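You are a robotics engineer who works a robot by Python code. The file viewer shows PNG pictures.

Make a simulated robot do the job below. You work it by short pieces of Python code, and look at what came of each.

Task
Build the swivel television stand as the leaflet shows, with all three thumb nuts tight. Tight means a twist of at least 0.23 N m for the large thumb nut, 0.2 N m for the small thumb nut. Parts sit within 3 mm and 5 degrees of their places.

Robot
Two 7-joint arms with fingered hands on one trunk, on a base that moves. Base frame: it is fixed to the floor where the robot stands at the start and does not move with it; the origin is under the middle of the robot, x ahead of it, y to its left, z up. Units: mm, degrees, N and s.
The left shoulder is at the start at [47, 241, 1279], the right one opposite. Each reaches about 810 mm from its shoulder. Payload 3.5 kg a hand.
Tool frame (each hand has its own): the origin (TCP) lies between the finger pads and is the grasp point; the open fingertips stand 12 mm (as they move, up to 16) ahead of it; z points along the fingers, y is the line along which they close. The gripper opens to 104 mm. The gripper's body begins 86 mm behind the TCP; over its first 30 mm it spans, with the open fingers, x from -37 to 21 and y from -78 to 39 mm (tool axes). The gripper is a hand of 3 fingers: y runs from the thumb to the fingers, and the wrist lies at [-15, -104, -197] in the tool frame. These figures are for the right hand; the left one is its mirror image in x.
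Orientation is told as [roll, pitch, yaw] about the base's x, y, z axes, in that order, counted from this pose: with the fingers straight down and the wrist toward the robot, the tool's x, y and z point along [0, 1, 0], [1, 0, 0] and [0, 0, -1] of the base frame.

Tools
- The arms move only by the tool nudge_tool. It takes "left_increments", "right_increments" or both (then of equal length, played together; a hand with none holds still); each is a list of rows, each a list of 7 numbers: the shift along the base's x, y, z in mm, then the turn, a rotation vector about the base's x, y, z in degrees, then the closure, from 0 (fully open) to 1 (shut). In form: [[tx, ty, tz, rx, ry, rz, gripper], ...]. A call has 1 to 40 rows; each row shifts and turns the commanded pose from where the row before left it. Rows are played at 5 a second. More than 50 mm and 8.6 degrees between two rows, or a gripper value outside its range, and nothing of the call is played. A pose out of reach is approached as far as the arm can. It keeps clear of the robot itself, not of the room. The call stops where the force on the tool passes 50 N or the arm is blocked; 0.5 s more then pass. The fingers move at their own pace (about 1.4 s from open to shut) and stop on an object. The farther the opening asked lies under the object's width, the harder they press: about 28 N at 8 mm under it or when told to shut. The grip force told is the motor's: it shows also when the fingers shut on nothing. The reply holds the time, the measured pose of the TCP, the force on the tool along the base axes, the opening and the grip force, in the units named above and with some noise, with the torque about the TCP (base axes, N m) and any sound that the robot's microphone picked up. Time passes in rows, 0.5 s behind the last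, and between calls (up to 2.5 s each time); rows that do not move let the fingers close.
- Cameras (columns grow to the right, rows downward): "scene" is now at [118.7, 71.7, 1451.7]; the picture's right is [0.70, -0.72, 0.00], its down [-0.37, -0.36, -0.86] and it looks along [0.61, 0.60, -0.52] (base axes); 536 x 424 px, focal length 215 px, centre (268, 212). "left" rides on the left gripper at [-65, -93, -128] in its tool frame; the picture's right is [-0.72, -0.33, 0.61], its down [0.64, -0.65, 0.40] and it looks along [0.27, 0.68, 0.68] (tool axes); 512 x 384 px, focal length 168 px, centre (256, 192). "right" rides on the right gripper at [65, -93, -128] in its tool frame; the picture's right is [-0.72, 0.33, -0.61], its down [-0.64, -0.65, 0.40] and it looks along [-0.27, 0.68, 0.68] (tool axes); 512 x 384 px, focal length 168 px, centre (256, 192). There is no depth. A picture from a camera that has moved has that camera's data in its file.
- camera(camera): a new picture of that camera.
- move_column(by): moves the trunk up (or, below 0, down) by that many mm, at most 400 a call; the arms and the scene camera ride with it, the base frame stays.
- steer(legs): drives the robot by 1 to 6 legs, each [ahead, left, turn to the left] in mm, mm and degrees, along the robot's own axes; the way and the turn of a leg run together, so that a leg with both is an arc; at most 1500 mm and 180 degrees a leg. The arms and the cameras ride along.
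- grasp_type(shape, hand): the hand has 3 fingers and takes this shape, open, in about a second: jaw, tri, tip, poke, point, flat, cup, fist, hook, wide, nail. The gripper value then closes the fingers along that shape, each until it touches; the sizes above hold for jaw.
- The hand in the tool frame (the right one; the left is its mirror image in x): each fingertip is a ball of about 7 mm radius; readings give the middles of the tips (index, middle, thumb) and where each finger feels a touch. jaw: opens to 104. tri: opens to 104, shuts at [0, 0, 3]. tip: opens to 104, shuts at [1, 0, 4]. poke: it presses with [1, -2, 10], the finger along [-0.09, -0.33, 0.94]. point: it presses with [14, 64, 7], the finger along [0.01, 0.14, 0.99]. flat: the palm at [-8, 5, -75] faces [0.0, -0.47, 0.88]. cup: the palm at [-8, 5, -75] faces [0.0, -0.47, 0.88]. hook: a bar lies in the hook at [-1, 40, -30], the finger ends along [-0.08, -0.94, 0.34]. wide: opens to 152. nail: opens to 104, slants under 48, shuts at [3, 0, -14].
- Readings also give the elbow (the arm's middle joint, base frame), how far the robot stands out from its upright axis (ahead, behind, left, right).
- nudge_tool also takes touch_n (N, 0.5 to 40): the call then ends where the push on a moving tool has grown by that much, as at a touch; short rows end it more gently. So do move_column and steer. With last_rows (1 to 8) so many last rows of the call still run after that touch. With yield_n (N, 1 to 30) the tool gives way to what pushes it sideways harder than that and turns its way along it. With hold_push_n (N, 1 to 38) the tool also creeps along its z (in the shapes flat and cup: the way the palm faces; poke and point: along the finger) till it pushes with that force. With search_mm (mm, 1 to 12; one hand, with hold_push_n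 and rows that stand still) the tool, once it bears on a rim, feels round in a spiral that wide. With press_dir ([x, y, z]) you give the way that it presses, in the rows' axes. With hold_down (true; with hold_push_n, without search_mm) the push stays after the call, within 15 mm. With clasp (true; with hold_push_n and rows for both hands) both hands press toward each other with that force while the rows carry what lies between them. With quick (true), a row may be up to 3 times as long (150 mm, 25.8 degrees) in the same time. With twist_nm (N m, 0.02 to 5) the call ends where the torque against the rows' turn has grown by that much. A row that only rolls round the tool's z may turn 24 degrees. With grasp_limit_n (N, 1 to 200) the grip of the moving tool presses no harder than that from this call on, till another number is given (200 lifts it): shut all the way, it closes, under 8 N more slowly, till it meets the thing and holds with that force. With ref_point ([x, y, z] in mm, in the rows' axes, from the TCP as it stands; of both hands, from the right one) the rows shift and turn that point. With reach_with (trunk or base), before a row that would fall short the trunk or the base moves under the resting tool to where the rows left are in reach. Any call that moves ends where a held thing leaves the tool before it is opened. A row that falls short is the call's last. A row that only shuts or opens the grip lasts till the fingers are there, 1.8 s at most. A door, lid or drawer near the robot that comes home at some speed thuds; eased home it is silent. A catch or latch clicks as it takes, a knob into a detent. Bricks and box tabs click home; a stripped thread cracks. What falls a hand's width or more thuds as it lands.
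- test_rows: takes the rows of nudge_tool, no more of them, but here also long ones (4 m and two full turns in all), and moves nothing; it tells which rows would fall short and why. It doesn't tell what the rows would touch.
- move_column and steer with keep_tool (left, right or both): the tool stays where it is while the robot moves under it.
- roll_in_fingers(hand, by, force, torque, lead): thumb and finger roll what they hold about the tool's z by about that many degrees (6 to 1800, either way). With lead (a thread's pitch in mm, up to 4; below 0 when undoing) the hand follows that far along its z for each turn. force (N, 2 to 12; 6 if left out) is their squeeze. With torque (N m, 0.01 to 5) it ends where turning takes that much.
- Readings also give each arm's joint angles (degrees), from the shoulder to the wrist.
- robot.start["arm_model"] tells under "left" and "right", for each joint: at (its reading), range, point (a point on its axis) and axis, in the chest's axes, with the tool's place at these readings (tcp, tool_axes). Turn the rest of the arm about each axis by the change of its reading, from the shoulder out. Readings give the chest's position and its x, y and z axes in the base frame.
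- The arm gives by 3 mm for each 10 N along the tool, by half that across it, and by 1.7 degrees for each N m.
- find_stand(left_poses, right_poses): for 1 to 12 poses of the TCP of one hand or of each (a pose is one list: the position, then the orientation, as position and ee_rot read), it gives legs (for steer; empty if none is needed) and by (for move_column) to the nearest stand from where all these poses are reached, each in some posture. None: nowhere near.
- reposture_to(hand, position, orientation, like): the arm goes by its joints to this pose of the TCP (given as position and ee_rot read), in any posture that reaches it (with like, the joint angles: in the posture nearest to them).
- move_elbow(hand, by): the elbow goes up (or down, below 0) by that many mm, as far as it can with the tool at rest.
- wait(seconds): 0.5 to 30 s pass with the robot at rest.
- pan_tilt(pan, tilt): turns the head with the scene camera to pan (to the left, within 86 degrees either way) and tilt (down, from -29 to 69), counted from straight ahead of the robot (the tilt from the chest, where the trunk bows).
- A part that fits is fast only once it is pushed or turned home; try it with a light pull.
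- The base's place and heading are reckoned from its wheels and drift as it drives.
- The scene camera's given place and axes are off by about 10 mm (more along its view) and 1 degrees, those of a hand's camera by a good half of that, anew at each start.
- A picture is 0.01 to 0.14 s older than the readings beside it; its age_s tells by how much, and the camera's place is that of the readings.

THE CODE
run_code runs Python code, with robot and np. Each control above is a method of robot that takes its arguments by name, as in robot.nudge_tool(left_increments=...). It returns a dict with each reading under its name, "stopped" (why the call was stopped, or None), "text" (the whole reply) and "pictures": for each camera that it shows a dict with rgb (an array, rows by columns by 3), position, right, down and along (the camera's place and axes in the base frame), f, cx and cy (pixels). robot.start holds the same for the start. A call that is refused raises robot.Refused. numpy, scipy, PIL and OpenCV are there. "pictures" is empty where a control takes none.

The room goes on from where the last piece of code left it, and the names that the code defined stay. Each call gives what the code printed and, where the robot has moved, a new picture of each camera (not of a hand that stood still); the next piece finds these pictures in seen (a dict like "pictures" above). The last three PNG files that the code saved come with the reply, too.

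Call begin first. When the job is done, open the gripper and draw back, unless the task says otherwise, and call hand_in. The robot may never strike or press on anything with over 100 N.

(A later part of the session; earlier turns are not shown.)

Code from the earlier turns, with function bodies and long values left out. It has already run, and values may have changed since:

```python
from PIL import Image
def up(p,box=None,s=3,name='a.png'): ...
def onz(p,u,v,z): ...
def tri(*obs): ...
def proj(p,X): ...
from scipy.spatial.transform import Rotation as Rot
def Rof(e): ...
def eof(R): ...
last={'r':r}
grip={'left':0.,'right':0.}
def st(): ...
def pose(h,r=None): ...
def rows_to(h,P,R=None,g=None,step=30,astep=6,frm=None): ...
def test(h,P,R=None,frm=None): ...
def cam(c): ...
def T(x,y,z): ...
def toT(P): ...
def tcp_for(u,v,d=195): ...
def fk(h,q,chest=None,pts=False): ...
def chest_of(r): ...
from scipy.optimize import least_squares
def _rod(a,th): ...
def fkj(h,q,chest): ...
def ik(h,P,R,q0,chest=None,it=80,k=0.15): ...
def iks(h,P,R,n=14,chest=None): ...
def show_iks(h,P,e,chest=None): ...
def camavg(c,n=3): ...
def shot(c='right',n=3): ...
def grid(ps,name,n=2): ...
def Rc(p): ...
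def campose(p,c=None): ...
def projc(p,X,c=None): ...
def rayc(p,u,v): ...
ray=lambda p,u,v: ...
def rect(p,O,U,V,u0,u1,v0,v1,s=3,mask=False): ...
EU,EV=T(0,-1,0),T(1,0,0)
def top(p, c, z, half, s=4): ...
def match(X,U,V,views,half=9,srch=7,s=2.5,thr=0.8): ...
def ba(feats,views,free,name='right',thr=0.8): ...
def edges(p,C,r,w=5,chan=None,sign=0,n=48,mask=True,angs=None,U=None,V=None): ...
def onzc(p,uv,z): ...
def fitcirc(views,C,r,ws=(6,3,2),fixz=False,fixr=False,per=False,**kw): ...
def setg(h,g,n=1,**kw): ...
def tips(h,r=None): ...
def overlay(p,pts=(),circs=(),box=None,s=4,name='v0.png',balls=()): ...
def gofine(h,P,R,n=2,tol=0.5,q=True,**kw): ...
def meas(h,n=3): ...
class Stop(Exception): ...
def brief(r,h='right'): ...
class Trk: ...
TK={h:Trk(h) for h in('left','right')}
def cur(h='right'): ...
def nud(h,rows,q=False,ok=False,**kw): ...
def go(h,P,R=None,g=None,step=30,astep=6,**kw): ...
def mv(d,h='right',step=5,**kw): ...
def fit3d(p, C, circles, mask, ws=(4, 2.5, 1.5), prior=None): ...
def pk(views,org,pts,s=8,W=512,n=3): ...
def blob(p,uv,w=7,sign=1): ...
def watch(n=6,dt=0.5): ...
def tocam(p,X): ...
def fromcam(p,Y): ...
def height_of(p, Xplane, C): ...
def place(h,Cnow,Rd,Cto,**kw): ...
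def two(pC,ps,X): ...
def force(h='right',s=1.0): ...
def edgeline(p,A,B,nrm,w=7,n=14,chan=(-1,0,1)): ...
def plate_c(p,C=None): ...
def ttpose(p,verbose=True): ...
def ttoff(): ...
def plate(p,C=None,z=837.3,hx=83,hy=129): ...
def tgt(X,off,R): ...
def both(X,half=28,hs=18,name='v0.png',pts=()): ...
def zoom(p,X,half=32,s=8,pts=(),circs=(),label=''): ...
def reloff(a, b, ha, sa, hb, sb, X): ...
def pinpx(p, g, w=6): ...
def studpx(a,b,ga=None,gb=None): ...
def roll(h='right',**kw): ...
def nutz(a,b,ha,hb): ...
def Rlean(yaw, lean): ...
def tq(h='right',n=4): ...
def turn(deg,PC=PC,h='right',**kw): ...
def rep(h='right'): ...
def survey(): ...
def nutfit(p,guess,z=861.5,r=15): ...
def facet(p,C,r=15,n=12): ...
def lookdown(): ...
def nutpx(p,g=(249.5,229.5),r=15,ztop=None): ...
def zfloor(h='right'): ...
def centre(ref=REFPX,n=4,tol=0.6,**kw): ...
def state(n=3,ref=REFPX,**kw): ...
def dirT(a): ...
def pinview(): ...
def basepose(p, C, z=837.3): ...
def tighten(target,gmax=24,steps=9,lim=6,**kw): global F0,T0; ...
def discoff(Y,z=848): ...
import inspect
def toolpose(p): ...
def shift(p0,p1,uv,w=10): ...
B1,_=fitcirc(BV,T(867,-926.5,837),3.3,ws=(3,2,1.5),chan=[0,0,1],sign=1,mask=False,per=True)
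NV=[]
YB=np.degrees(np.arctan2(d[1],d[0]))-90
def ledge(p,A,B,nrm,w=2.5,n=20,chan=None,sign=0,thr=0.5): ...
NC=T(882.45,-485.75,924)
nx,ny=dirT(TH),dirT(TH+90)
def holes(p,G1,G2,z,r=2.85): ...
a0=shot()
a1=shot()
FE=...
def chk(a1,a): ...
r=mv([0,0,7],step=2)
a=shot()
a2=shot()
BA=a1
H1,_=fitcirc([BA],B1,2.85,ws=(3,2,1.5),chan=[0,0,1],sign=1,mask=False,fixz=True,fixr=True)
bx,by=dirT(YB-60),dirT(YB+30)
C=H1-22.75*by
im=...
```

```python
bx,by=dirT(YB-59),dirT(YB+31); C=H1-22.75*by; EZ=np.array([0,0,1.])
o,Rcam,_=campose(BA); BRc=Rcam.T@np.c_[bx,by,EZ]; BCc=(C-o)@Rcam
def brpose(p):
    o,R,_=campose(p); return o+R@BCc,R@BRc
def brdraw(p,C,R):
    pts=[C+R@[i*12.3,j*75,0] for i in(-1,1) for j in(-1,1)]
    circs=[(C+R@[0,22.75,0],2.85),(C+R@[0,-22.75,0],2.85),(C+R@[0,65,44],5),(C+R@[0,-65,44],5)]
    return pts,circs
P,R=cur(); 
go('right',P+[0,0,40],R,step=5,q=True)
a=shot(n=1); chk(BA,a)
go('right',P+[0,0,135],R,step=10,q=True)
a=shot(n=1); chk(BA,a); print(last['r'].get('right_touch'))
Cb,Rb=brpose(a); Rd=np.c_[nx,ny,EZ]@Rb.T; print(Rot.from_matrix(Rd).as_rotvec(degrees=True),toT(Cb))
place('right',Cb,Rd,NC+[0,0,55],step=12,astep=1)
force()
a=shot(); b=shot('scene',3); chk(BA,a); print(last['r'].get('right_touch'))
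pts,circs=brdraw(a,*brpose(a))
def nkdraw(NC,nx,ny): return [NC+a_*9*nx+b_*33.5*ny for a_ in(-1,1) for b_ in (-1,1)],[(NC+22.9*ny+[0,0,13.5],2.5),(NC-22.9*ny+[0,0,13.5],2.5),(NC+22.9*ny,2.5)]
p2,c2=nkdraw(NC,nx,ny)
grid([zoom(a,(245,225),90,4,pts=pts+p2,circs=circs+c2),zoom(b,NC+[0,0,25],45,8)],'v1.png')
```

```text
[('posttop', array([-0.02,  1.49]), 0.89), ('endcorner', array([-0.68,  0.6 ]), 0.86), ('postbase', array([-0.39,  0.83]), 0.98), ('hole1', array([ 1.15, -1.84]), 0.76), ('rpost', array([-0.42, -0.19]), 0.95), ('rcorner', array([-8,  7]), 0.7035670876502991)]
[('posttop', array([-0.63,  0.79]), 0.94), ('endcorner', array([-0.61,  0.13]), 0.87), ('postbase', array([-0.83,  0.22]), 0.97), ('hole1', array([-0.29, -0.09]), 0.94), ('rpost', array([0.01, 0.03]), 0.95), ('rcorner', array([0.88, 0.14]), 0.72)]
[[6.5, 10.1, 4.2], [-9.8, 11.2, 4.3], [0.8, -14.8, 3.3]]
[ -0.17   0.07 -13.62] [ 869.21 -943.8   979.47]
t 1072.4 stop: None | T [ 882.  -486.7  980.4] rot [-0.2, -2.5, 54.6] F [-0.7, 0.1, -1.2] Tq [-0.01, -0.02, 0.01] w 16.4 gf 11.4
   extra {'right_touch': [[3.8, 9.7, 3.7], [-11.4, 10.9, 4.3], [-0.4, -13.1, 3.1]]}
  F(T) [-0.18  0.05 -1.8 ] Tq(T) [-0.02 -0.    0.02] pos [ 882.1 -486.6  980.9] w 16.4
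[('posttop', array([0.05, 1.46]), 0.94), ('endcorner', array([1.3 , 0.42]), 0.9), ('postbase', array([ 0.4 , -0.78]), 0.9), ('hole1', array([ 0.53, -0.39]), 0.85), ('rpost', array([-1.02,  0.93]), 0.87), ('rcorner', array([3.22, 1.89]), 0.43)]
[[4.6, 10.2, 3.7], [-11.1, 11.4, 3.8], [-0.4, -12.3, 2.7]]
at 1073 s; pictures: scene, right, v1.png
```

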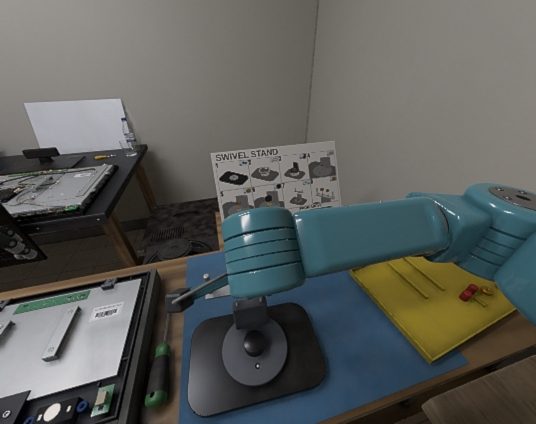

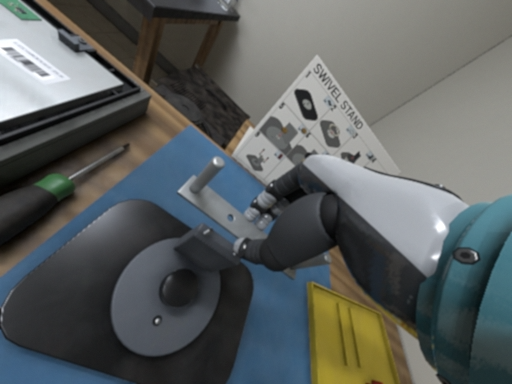

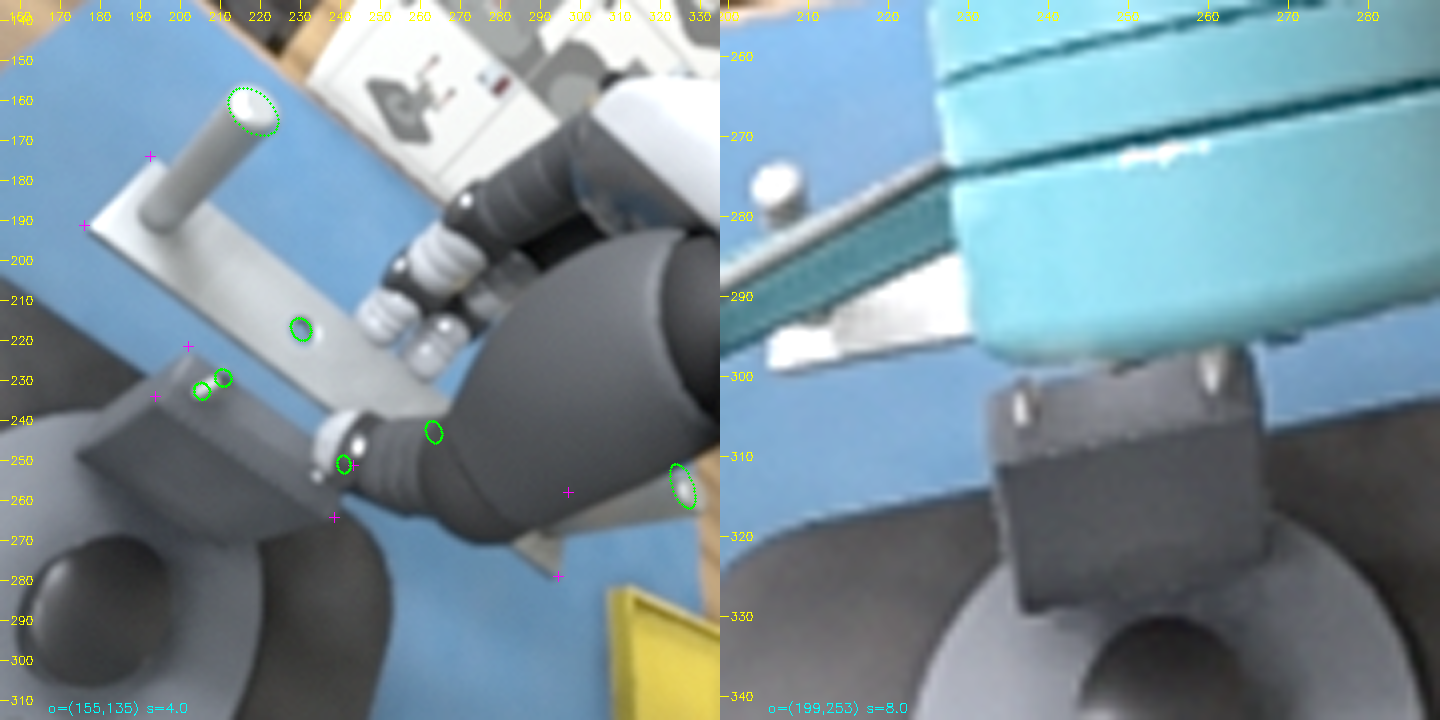

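```python
def cedge(p,C,r,w,angs,chan=[1,1,1],sign=-1): return np.array(edges(p,C,r,w,chan,sign,mask=False,angs=angs)).reshape(-1,2)
DC,DR=fitcirc([NV[0]],T(836.8,-482.3,848),55,ws=(5,3,2),fixz=True,chan=[1,1,1],sign=-1,mask=False,angs=np.arange(0,360,4)[(np.abs((np.arange(0,360,4)+180)%360-180)>0)])
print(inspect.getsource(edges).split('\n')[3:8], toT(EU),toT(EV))
for q in NV[1:]+[a]: fitcirc([q],DC,DR,ws=(5,3,2),fixz=True,chan=[1,1,1],sign=-1,mask=False)
print((NC-DC)@nx,(NC-DC)@ny)
grid([overlay(q,circs=[(DC,DR)],box=(0,190,300,384),s=2.5,name=None) for q in (NV[0],a)],'disc.png')
```

```text
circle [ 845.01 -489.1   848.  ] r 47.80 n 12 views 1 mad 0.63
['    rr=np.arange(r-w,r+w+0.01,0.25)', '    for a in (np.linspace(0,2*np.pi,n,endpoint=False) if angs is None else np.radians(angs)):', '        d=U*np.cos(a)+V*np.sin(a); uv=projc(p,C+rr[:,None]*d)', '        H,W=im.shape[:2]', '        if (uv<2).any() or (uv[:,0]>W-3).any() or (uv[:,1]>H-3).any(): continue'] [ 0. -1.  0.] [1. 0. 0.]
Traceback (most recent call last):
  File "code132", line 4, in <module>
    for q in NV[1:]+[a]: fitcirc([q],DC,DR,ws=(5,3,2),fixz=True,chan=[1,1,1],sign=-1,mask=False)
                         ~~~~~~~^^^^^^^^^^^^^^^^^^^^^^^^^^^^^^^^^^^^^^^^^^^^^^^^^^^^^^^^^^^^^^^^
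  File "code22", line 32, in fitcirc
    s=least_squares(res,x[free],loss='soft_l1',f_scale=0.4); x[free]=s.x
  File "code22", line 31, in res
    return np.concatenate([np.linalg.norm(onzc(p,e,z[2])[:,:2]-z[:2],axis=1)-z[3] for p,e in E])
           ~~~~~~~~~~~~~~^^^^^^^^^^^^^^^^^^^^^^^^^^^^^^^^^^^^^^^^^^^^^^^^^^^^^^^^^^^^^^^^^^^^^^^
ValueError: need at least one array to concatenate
at 1073 s; pictures: none, as the robot has not moved
```

```python
grid([top(q,(837,-482),848,80,4) for q in (NV[0],a)],'disc2.png')
```

```text
at 1073 s; pictures: disc2.png
```

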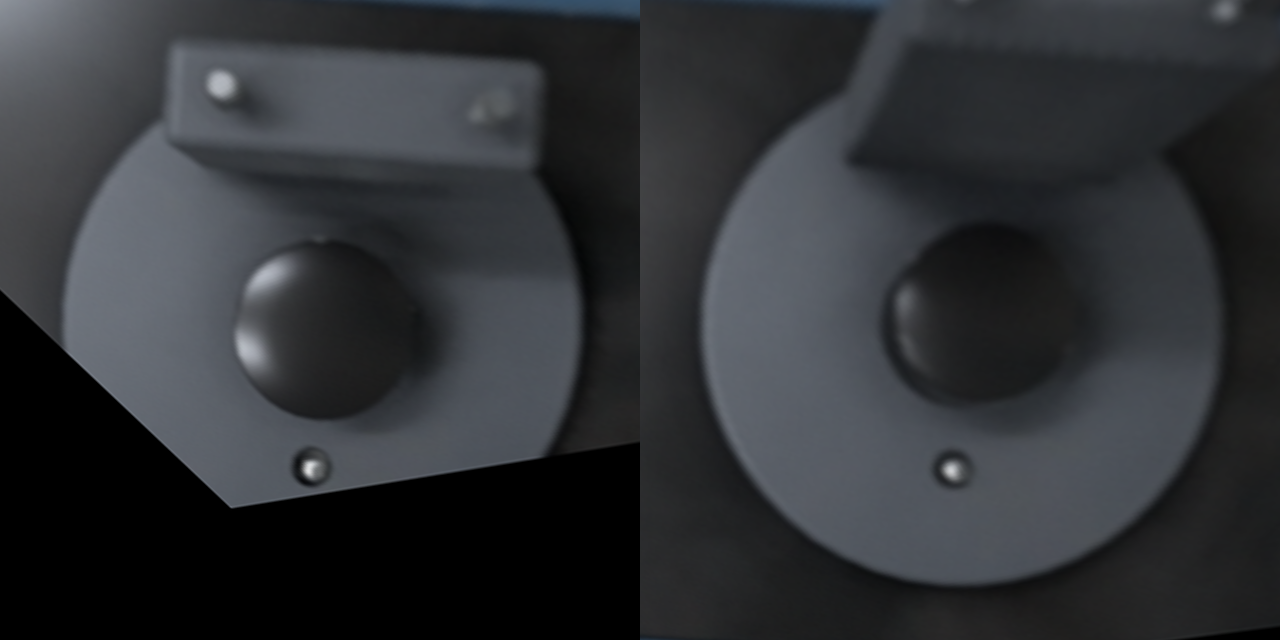

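```python
DA=np.r_[140:400:4]
DC,DR=fitcirc([NV[0]],T(836.8,-482.6,848),65,ws=(4,3,2),fixz=True,chan=[1,1,1],sign=-1,mask=False,angs=DA)
for q in NV[1:]+[a]: fitcirc([q],DC,DR,ws=(4,3,2),fixz=True,chan=[1,1,1],sign=-1,mask=False,angs=DA)
print((NC-DC)@nx,(NC-DC)@ny)
def standfit(p,t=np.zeros(3),NE=(9.2,33.4),right=False,pr=True):
    t=np.array(t,float)
    for w in (3,2):
        eD=cedge(p,DC+t,DR,w,DA)
        eF=ledge(p,NC+t-9.2*nx+29*ny,NC+t-9.2*nx+0*ny,-nx,w=w,chan=[1,1,1],sign=-1)
        eL=ledge(p,NC+t+33.4*ny-7*nx,NC+t+33.4*ny-0*nx,ny,w=w,n=10)
        def res(t):
            return np.r_[np.linalg.norm((onzc(p,eD,848+t[2])-DC-t)[:,:2],axis=1)-DR]
        t=least_squares(res,t,loss='soft_l1',f_scale=0.4).x
    f=np.median((onzc(p,eF,924+t[2])-NC-t)@-nx) if len(eF) else np.nan; l=np.median((onzc(p,eL,924+t[2])-NC-t)@ny) if len(eL) else np.nan
    if pr: print('stand shift',toT(t),'front %.2f left %.2f'%(f,l),len(eD),len(eF),len(eL))
    return t
for q in NV+[a]: t=standfit(q)
```

```text
circle [ 836.85 -482.51  848.  ] r 64.71 n 28 views 1 mad 0.05
circle [ 835.66 -483.15  848.  ] r 65.02 n 65 views 1 mad 0.06
circle [ 837.13 -483.03  848.  ] r 64.98 n 65 views 1 mad 0.09
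circle [ 835.79 -482.37  848.  ] r 64.99 n 65 views 1 mad 0.07
45.71526668605087 0.2282587629335525
stand shift [-0.  0.  0.] front 9.06 left 33.80 28 20 10
stand shift [-1.27 -0.46  1.3 ] front 9.16 left 34.36 65 20 10
stand shift [ 0.12 -0.24  1.08] front 9.54 left 32.83 65 20 10
stand shift [-1.24  0.45  1.14] front 10.04 left 32.94 65 20 4
at 1073 s; pictures: none, as the robot has not moved
```

```python
DR=65.0
DC=T(836.6,-482.7,848); NC=DC+45.8*nx+[0,0,76]
def brfit(p,pr=True):
    C,R=brpose(p); z=C[2]; X,Y=R[:,0],R[:,1]; out={}
    for nm,A,B,nr in [('fL',[-12.4,72],[-12.4,50],-X),('fM',[-12.4,40],[-12.4,16],-X),('bL',[12.4,52],[12.4,18],X),('eL',[-9,75],[9,75],Y),('fR',[-12.4,-64],[-12.4,-72],-X),('eR',[-10,-75],[-4,-75],-Y)]:
        e=ledge(p,C+R@[*A,0],C+R@[*B,0],nr,w=2.2,n=12); o,Rc_,c=campose(p)
        if not len(e): out[nm]=None; continue
        d=np.c_[(e-[p['cx'],p['cy']])/(p['f']+c[6]),np.ones(len(e))]@Rc_.T; Q=o+d*(((C-o)@R[:,2])/(d@R[:,2]))[:,None]
        out[nm]=round(float(np.median((Q-C)@nr)),2)
    if pr: print(out)
    return out
def look(name='v1.png'):
    a=shot(n=4); t=standfit(a); brfit(a); C,R=brpose(a); N=NC+t*[1,1,1]
    for s_ in (1,-1):
        d=C+R@[0,22.75*s_,-4.3]-(N+22.75*s_*ny+[0,0,13.5]); print('hole-stud',s_,np.array([d@nx,d@ny,d[2]]).round(2))
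    pts,circs=brdraw(a,C,R); p2,c2=nkdraw(N,nx,ny)
    im1=zoom(a,(245,225),75,720/150,pts=pts+p2,circs=circs+c2); im2=zoom(a,(225,222),24,15)
    grid([im1,im2],name); d=C-N
    return a,np.array([d@nx,d@ny,d[2]])
brfit(BA)
t=standfit(a); C,R=brpose(a); d=NC+t-C
mv([d[0],d[1],-29],step=4,touch_n=2); force()
a,d=look()
```

```text
{'fL': 12.61, 'fM': 12.38, 'bL': 12.43, 'eL': 74.98, 'fR': 12.09, 'eR': 75.9}
stand shift [-0.8   0.32 -0.04] front 9.77 left 32.46 65 20 6
t 1075.3 stop: None | T [ 884.5 -485.5  951.6] rot [-0.2, -2.6, 54.6] F [-0.1, 0.0, -0.7] Tq [0.01, -0.03, 0.02] w 16.4 gf 10.6
   extra {'right_touch': [[4.6, 9.5, 4.3], [-10.6, 10.4, 3.6], [-0.2, -13.4, 2.5]]}
  F(T) [ 0.07  0.26 -1.56] Tq(T) [0.   0.   0.03] pos [ 884.4 -485.6  951.9] w 16.4
stand shift [-0.44 -0.22 -1.12] front 10.15 left 34.44 65 20 10
{'fL': 11.85, 'fM': 12.51, 'bL': 12.39, 'eL': 74.16, 'fR': 12.68, 'eR': 75.29}
hole-stud 1 [0.94 1.08 8.92]
hole-stud -1 [1.06 1.08 8.96]
at 1076 s; pictures: scene, right, v1.png
```

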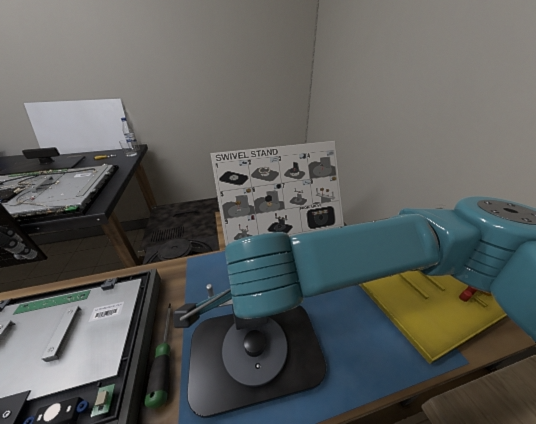

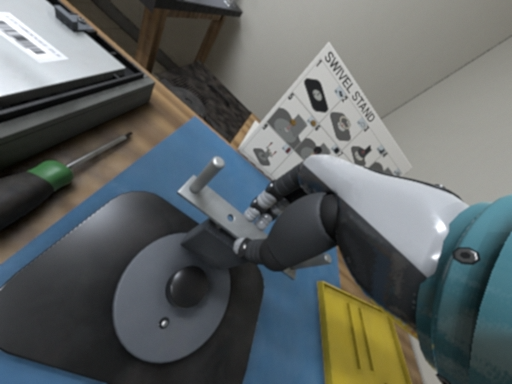

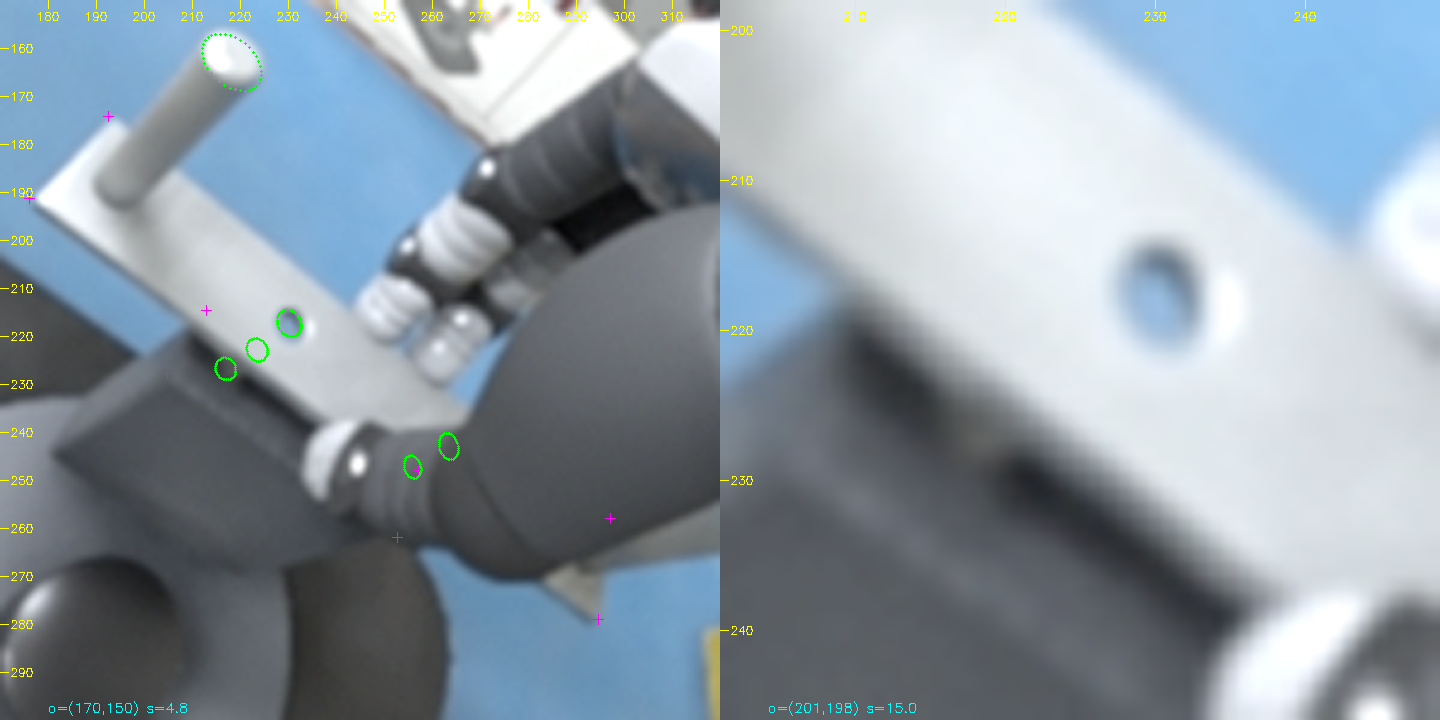

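```python
mv(-1.1*nx-0.9*ny+[0,0,-5],step=2,q=True); force(s=0.6)
a,d=look(); print(d)
```

```text
F(T) [-0.04 -0.23 -2.32] Tq(T) [ 0.02 -0.01  0.01] pos [ 882.7 -486.4  947.5] w 16.4
stand shift [-0.71  0.75 -0.66] front 10.09 left 33.52 65 20 9
{'fL': 11.9, 'fM': 12.69, 'bL': 12.34, 'eL': 74.15, 'fR': 12.59, 'eR': 75.52}
hole-stud 1 [-0.03 -0.27  3.74]
hole-stud -1 [-0.28 -0.27  3.69]
[-0.16 -0.28 21.51]
at 1078 s; pictures: scene, right, v1.png
```

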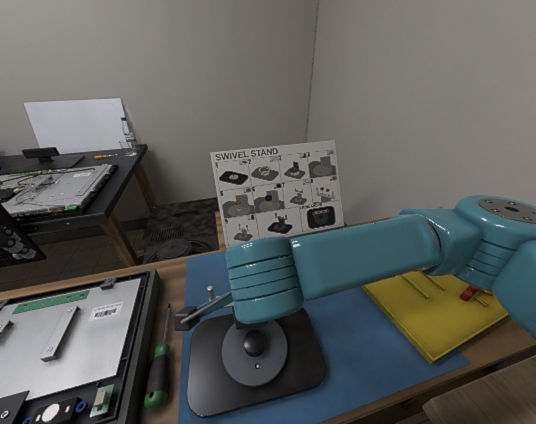

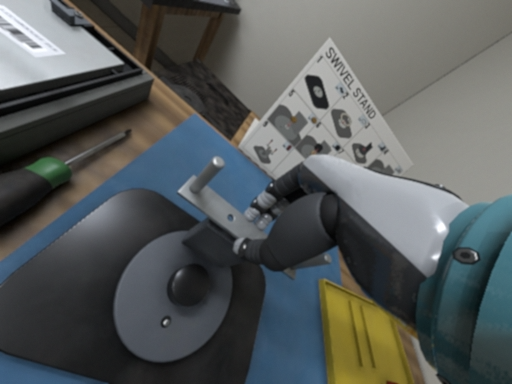

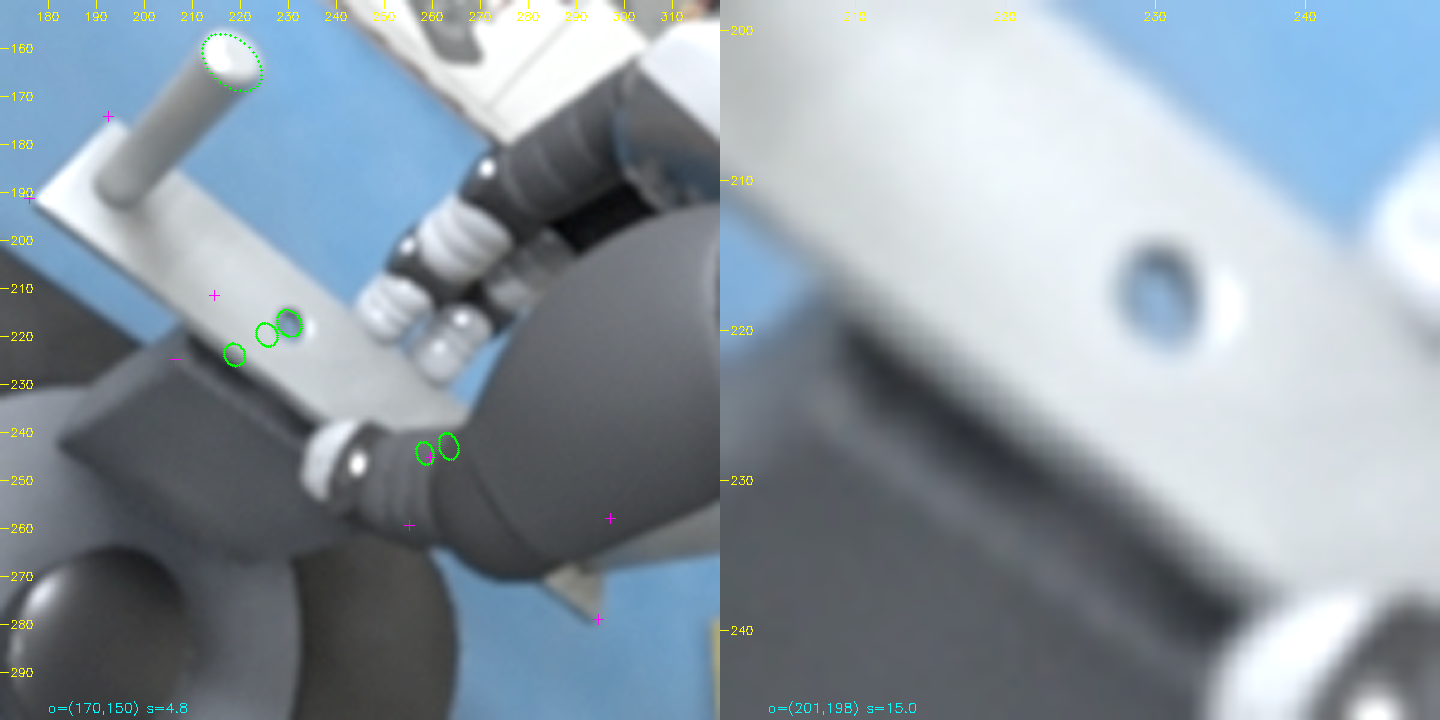

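```python
for i in range(7):
    mv([0,0,-1.5],q=True); F=force(s=0.7)
    if F[2]>-0.3 or np.hypot(F[0],F[1])>1.5: break
a,d=look(); print(d,last['r'].get('right_touch'))
```

```text
F(T) [-0.2   0.89 -1.19] Tq(T) [0.01 0.03 0.02] pos [ 881.6 -485.3  946.4] w 16.0
  F(T) [0.4  1.91 1.21] Tq(T) [ 0.01 -0.    0.02] pos [ 882.5 -485.9  945.4] w 16.5
stand shift [-1.34 -0.55 -0.25] front 10.21 left 33.84 65 20 10
{'fL': 12.24, 'fM': 12.04, 'bL': 12.45, 'eL': 74.5, 'fR': 12.57, 'eR': 75.81}
hole-stud 1 [-1.17 -0.21  1.62]
hole-stud -1 [-1.45 -0.21  1.58]
[-1.33 -0.21 19.4 ] [[4.7, 10.4, 3.4], [-11.1, 12.1, 3.9], [-0.9, -13.2, 2.1]]
at 1080 s; pictures: scene, v1.png
```

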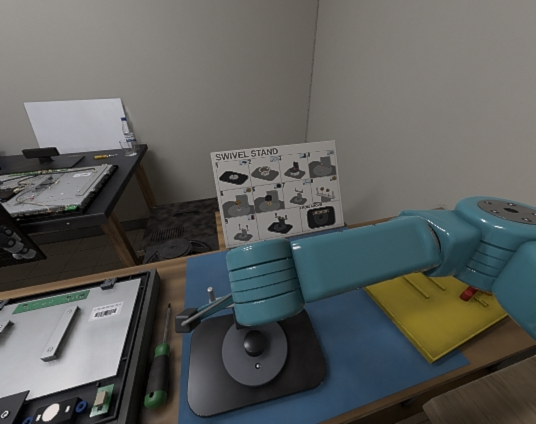

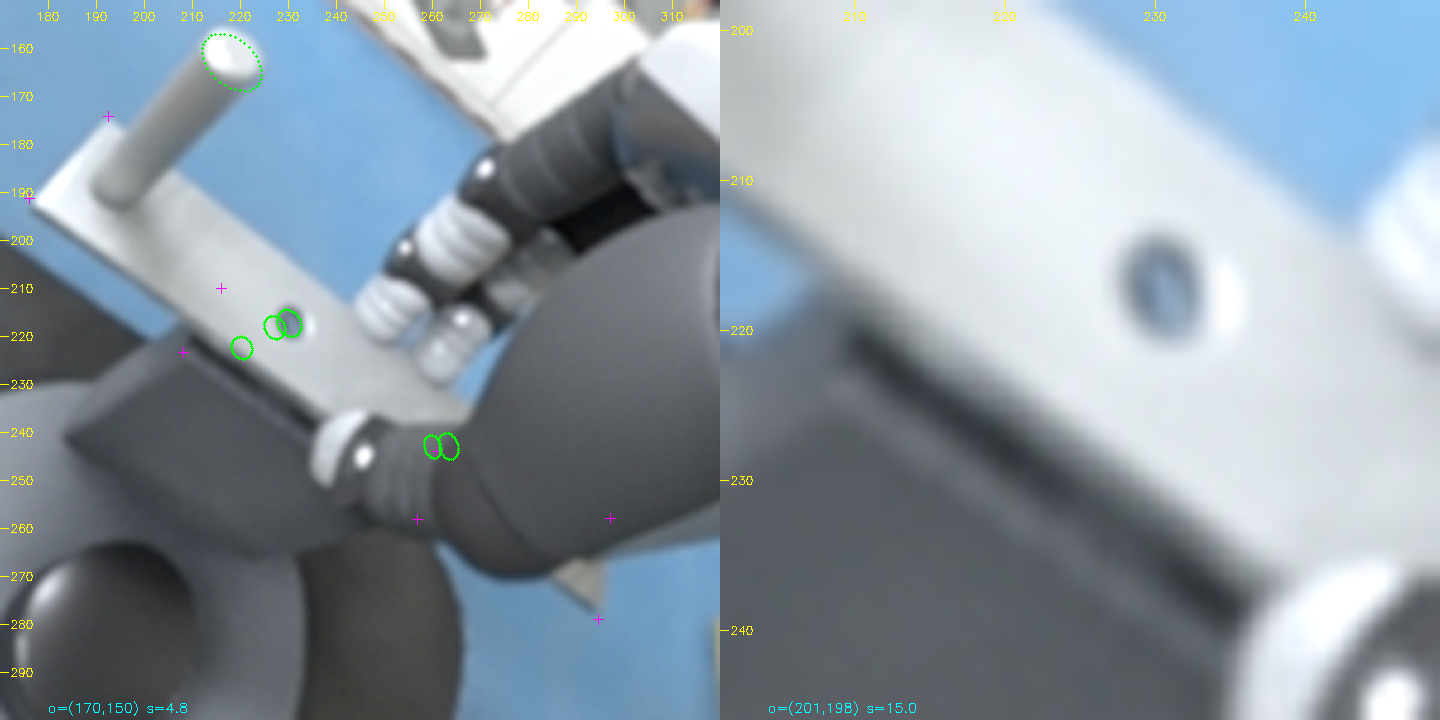

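```python
mv(1.1*nx+0.7*ny+[0,0,0.3],q=True); force(s=0.8)
a,d=look(); print(d,last['r'].get('right_touch'))
```

```text
F(T) [-0.33  0.42 -1.48] Tq(T) [-0.01  0.02  0.  ] pos [ 883.3 -484.9  942.5] w 16.5
stand shift [-1.01 -0.15 -0.24] front 10.11 left 34.07 65 20 9
{'fL': 12.48, 'fM': 12.29, 'bL': 12.01, 'eL': 74.17, 'fR': 13.11, 'eR': 75.84}
hole-stud 1 [0.39 0.14 0.7 ]
hole-stud -1 [0.11 0.14 0.58]
[ 0.24  0.13 18.44] [[4.8, 11.2, 3.9], [-10.7, 12.5, 4.7], [-0.6, -13.6, 3.5]]
at 1082 s; pictures: scene, v1.png
```

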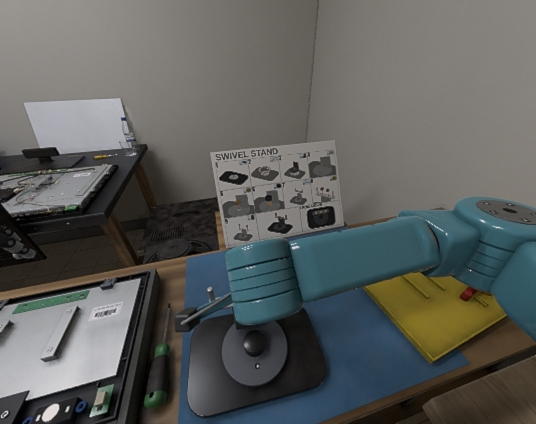

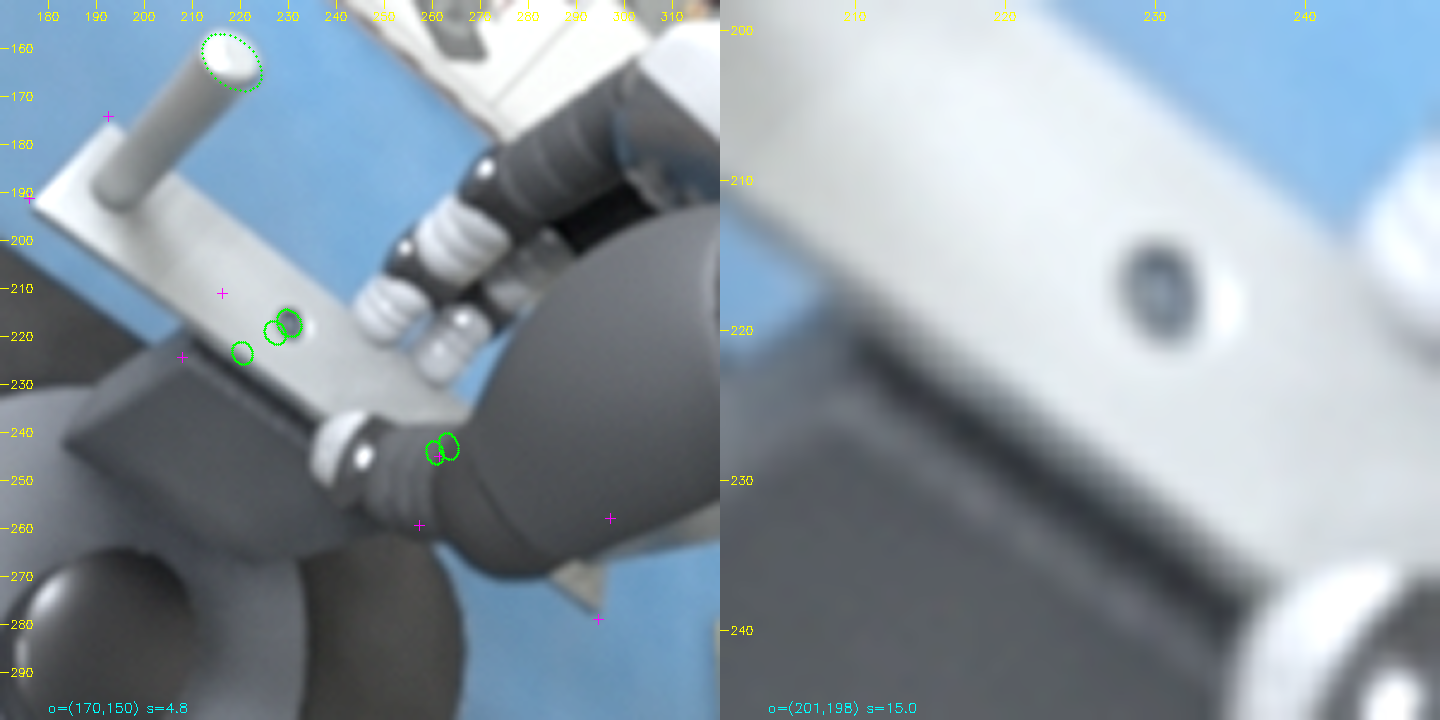

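```python
F=np.zeros(3)
for i in range(14):
    c=np.clip(F[:2]*0.2,-0.5,0.5) if np.hypot(*F[:2])>0.6 else [0,0]
    mv([c[0],c[1],-1.5],q=True); F=force(s=0.7)
    if F[2]>0.8 or np.hypot(F[0],F[1])>3: break
a,d=look(); print(d,last['r'].get('right_touch'))
```

```text
F(T) [-0.07 -0.25 -1.39] Tq(T) [-0.02 -0.01  0.02] pos [ 882.6 -486.5  943. ] w 16.4
  F(T) [-0.83 -0.11 -1.37] Tq(T) [0.01 0.04 0.04] pos [ 883.3 -486.2  940.5] w 16.4
  F(T) [ 0.1  -0.05 -0.64] Tq(T) [-0.01  0.02 -0.02] pos [ 881.8 -484.2  940.3] w 11.5
t 1086.3 stop: stopped in row 1 (right hand): the held thing left the tool; the commanded pose is now the measured one | T [ 882.8 -484.4  942.3] rot [-0.1, -2.6, 54.2] F [0.6, 0.5, 2.8] Tq [-0.02, 0.05, 0.01] w 6.3 gf 0.1
   extra {'right_touch': [None, None, [2.8, -13.9, 11.7]]}
Traceback (most recent call last):
  File "code139", line 4, in <module>
    mv([c[0],c[1],-1.5],q=True); F=force(s=0.7)
    ~~^^^^^^^^^^^^^^^^^^^^^^^^^
  File "code30", line 32, in mv
    return nud(h,[[*map(float,d/n),0,0,0,float(grip[h])]]*n,**kw)
  File "code30", line 26, in nud
    if r['stopped'] and not ok: raise Stop(r['stopped'])
                                ^^^^^^^^^^^^^^^^^^^^^^^^
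Stop: stopped in row 1 (right hand): the held thing left the tool; the commanded pose is now the measured one
at 1086 s; pictures: scene, right
```

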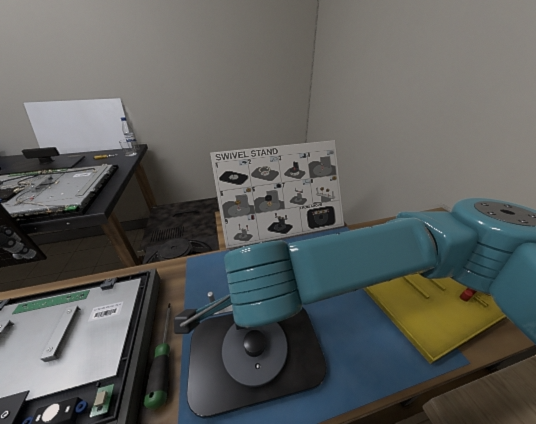

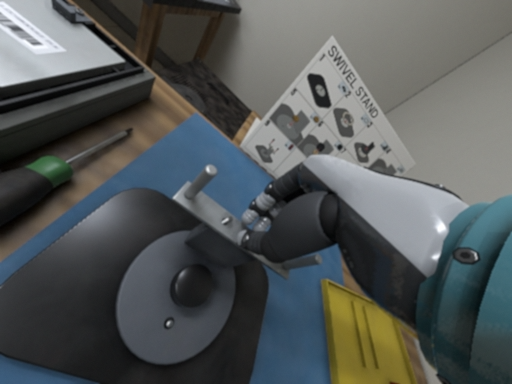

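```python
TK['right'].reset(last['r'])
mv([0,0,35],step=5,ok=True); force(s=0.6)
setg('right',0.55,2,grasp_limit_n=200)
NV2=[]
for X in [(882,-487,1000),(905,-515,1000),(945,-560,1000)]:
    go('right',T(*X),Rof([0,0,56]),step=15,touch_n=5,q=True); NV2.append(shot())
grid([top(q,(882,-486),928.3,85,3.2) for q in NV2],'brk.png',3)
grid([zoom(q,NC,65,540/130) for q in NV2],'brk2.png',3)
```

```text
t 1088.1 stop: None | T [ 882.3 -485.4  974.7] rot [-0.1, -2.6, 54.2] F [-0.2, 0.8, 0.0] Tq [0.01, -0.01, 0.0] w 7.0 gf 0.0
  F(T) [-0.09 -0.02  0.  ] Tq(T) [-0.02 -0.01 -0.03] pos [ 882.3 -485.5  974.5] w 7.0
g 0.55 w 43.5 gf 0.0 [[6.3, 29.4, 3.4], [-10.7, 29.3, 4.0], [0.3, -32.2, 3.7]] F [0.1, -0.4, 0.3]
at 1096 s; pictures: scene, right, brk.png, brk2.png
```

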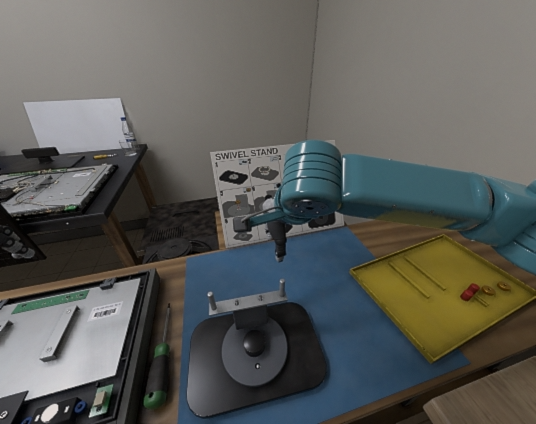

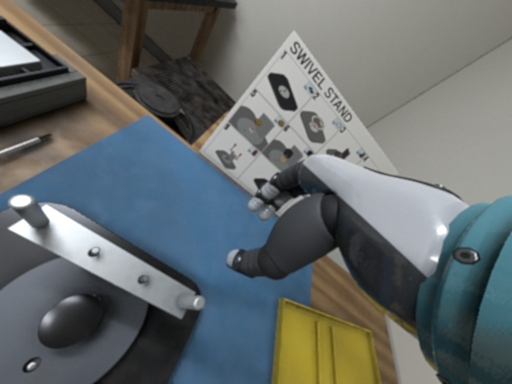

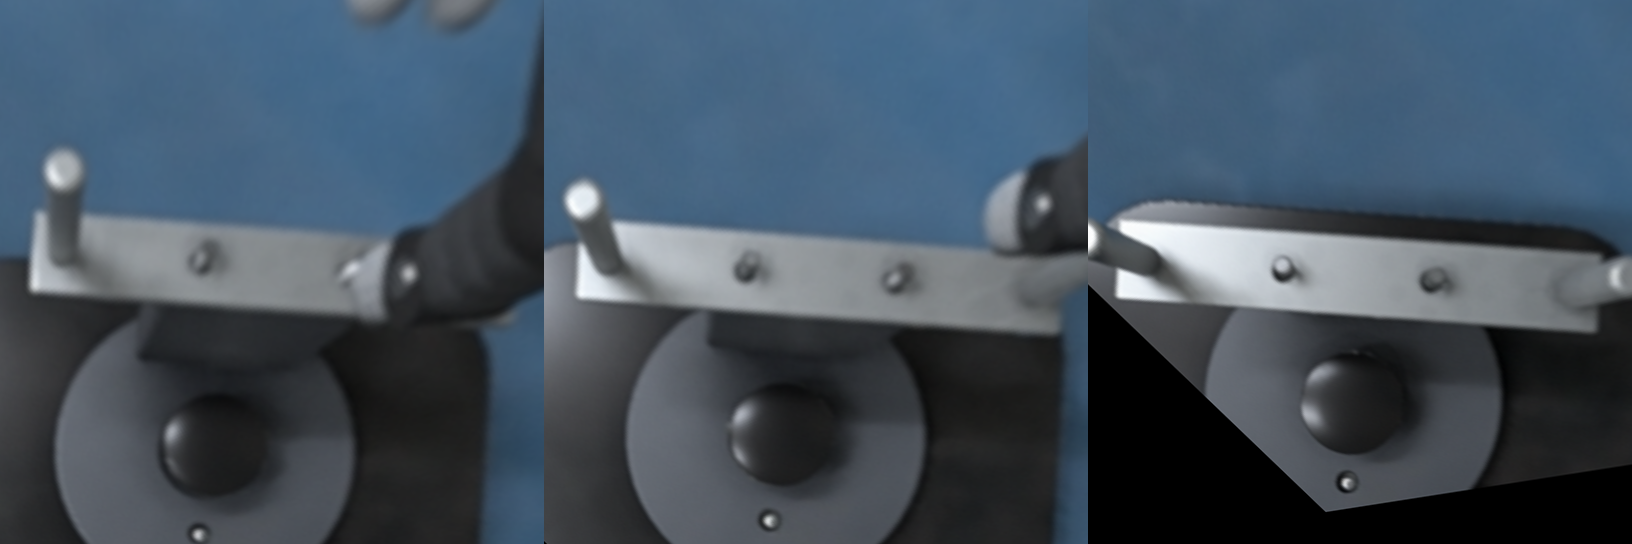

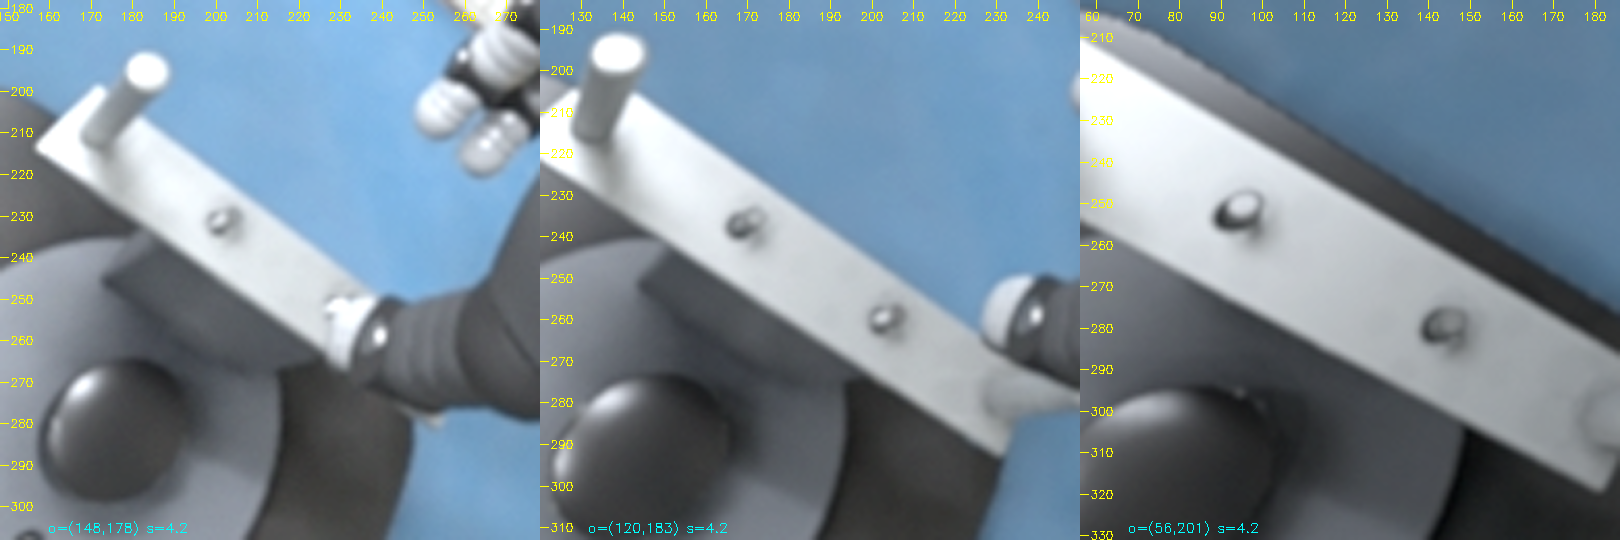

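```python
for q in NV2: standfit(q)
go('right',T(900,-800,1020),Rof([0,0,56]),step=35,q=True)
r=robot.grasp_type(shape='tip',hand='right'); last['r']=r; grip['right']=0
setg('right',0.62,2,grasp_limit_n=200)
SV=[]
for X,yw in [((880,-1090,900),56),((885,-1170,900),56),((835,-1105,890),56)]:
    go('right',T(X[0],X[1],max(X[2],940)),Rof([0,0,yw]),step=30,q=True)
    go('right',T(*X),Rof([0,0,yw]),step=15,touch_n=5); SV.append(shot())
grid([top(q,(808,-1075),833.5,90,3) for q in SV],'nuts.png',3)
grid([zoom(q,T(806,-1104,830),54,5) for q in SV],'nuts2.png',3)
```

```text
stand shift [ 0.9  -0.68  0.08] front 10.48 left 32.76 65 20 5
stand shift [-1.58 -1.43 -0.35] front 10.65 left 33.70 65 20 2
stand shift [-1.02 -0.12 -2.07] front 8.06 left 33.80 25 2 5
g 0.62 w 39.2 gf 0.1 [[0.5, 25.4, 3.6], [-8.5, -3.8, -46.5], [0.1, -27.9, 2.1]] F [0.4, 0.7, 0.2]
t 1105.8 stop: None | T [  879.9 -1090.6   900.7] rot [0.0, -0.1, 55.8] F [1.4, 0.2, 0.0] Tq [-0.01, 0.03, 0.02] w 39.9 gf 0.0
  tracker off by [-16.45   8.57  -8.9 ]
  tracker off by [-16.75   9.17  26.3 ]
t 1107.6 stop: None | T [  884.6 -1150.9   926.3] rot [-0.3, 0.1, 56.0] F [-0.2, -0.7, -0.1] Tq [0.0, 0.0, -0.01] w 39.9 gf 0.1
   extra {'right hand out of reach, approached as far as the arm can': 'row 1 (row 1: the arm is stretched; short by 6.0 mm and 0.0 degrees)'}
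  tracker off by [-15.76   6.67  20.1 ]
  tracker off by [-10.86   4.37  18.4 ]
t 1111.4 stop: None | T [  833.4 -1093.4   908.4] rot [0.1, 0.2, 56.0] F [-0.4, 0.1, -0.4] Tq [0.05, -0.03, 0.0] w 39.9 gf 0.2
at 1111 s; pictures: scene, right, nuts.png, nuts2.png
```

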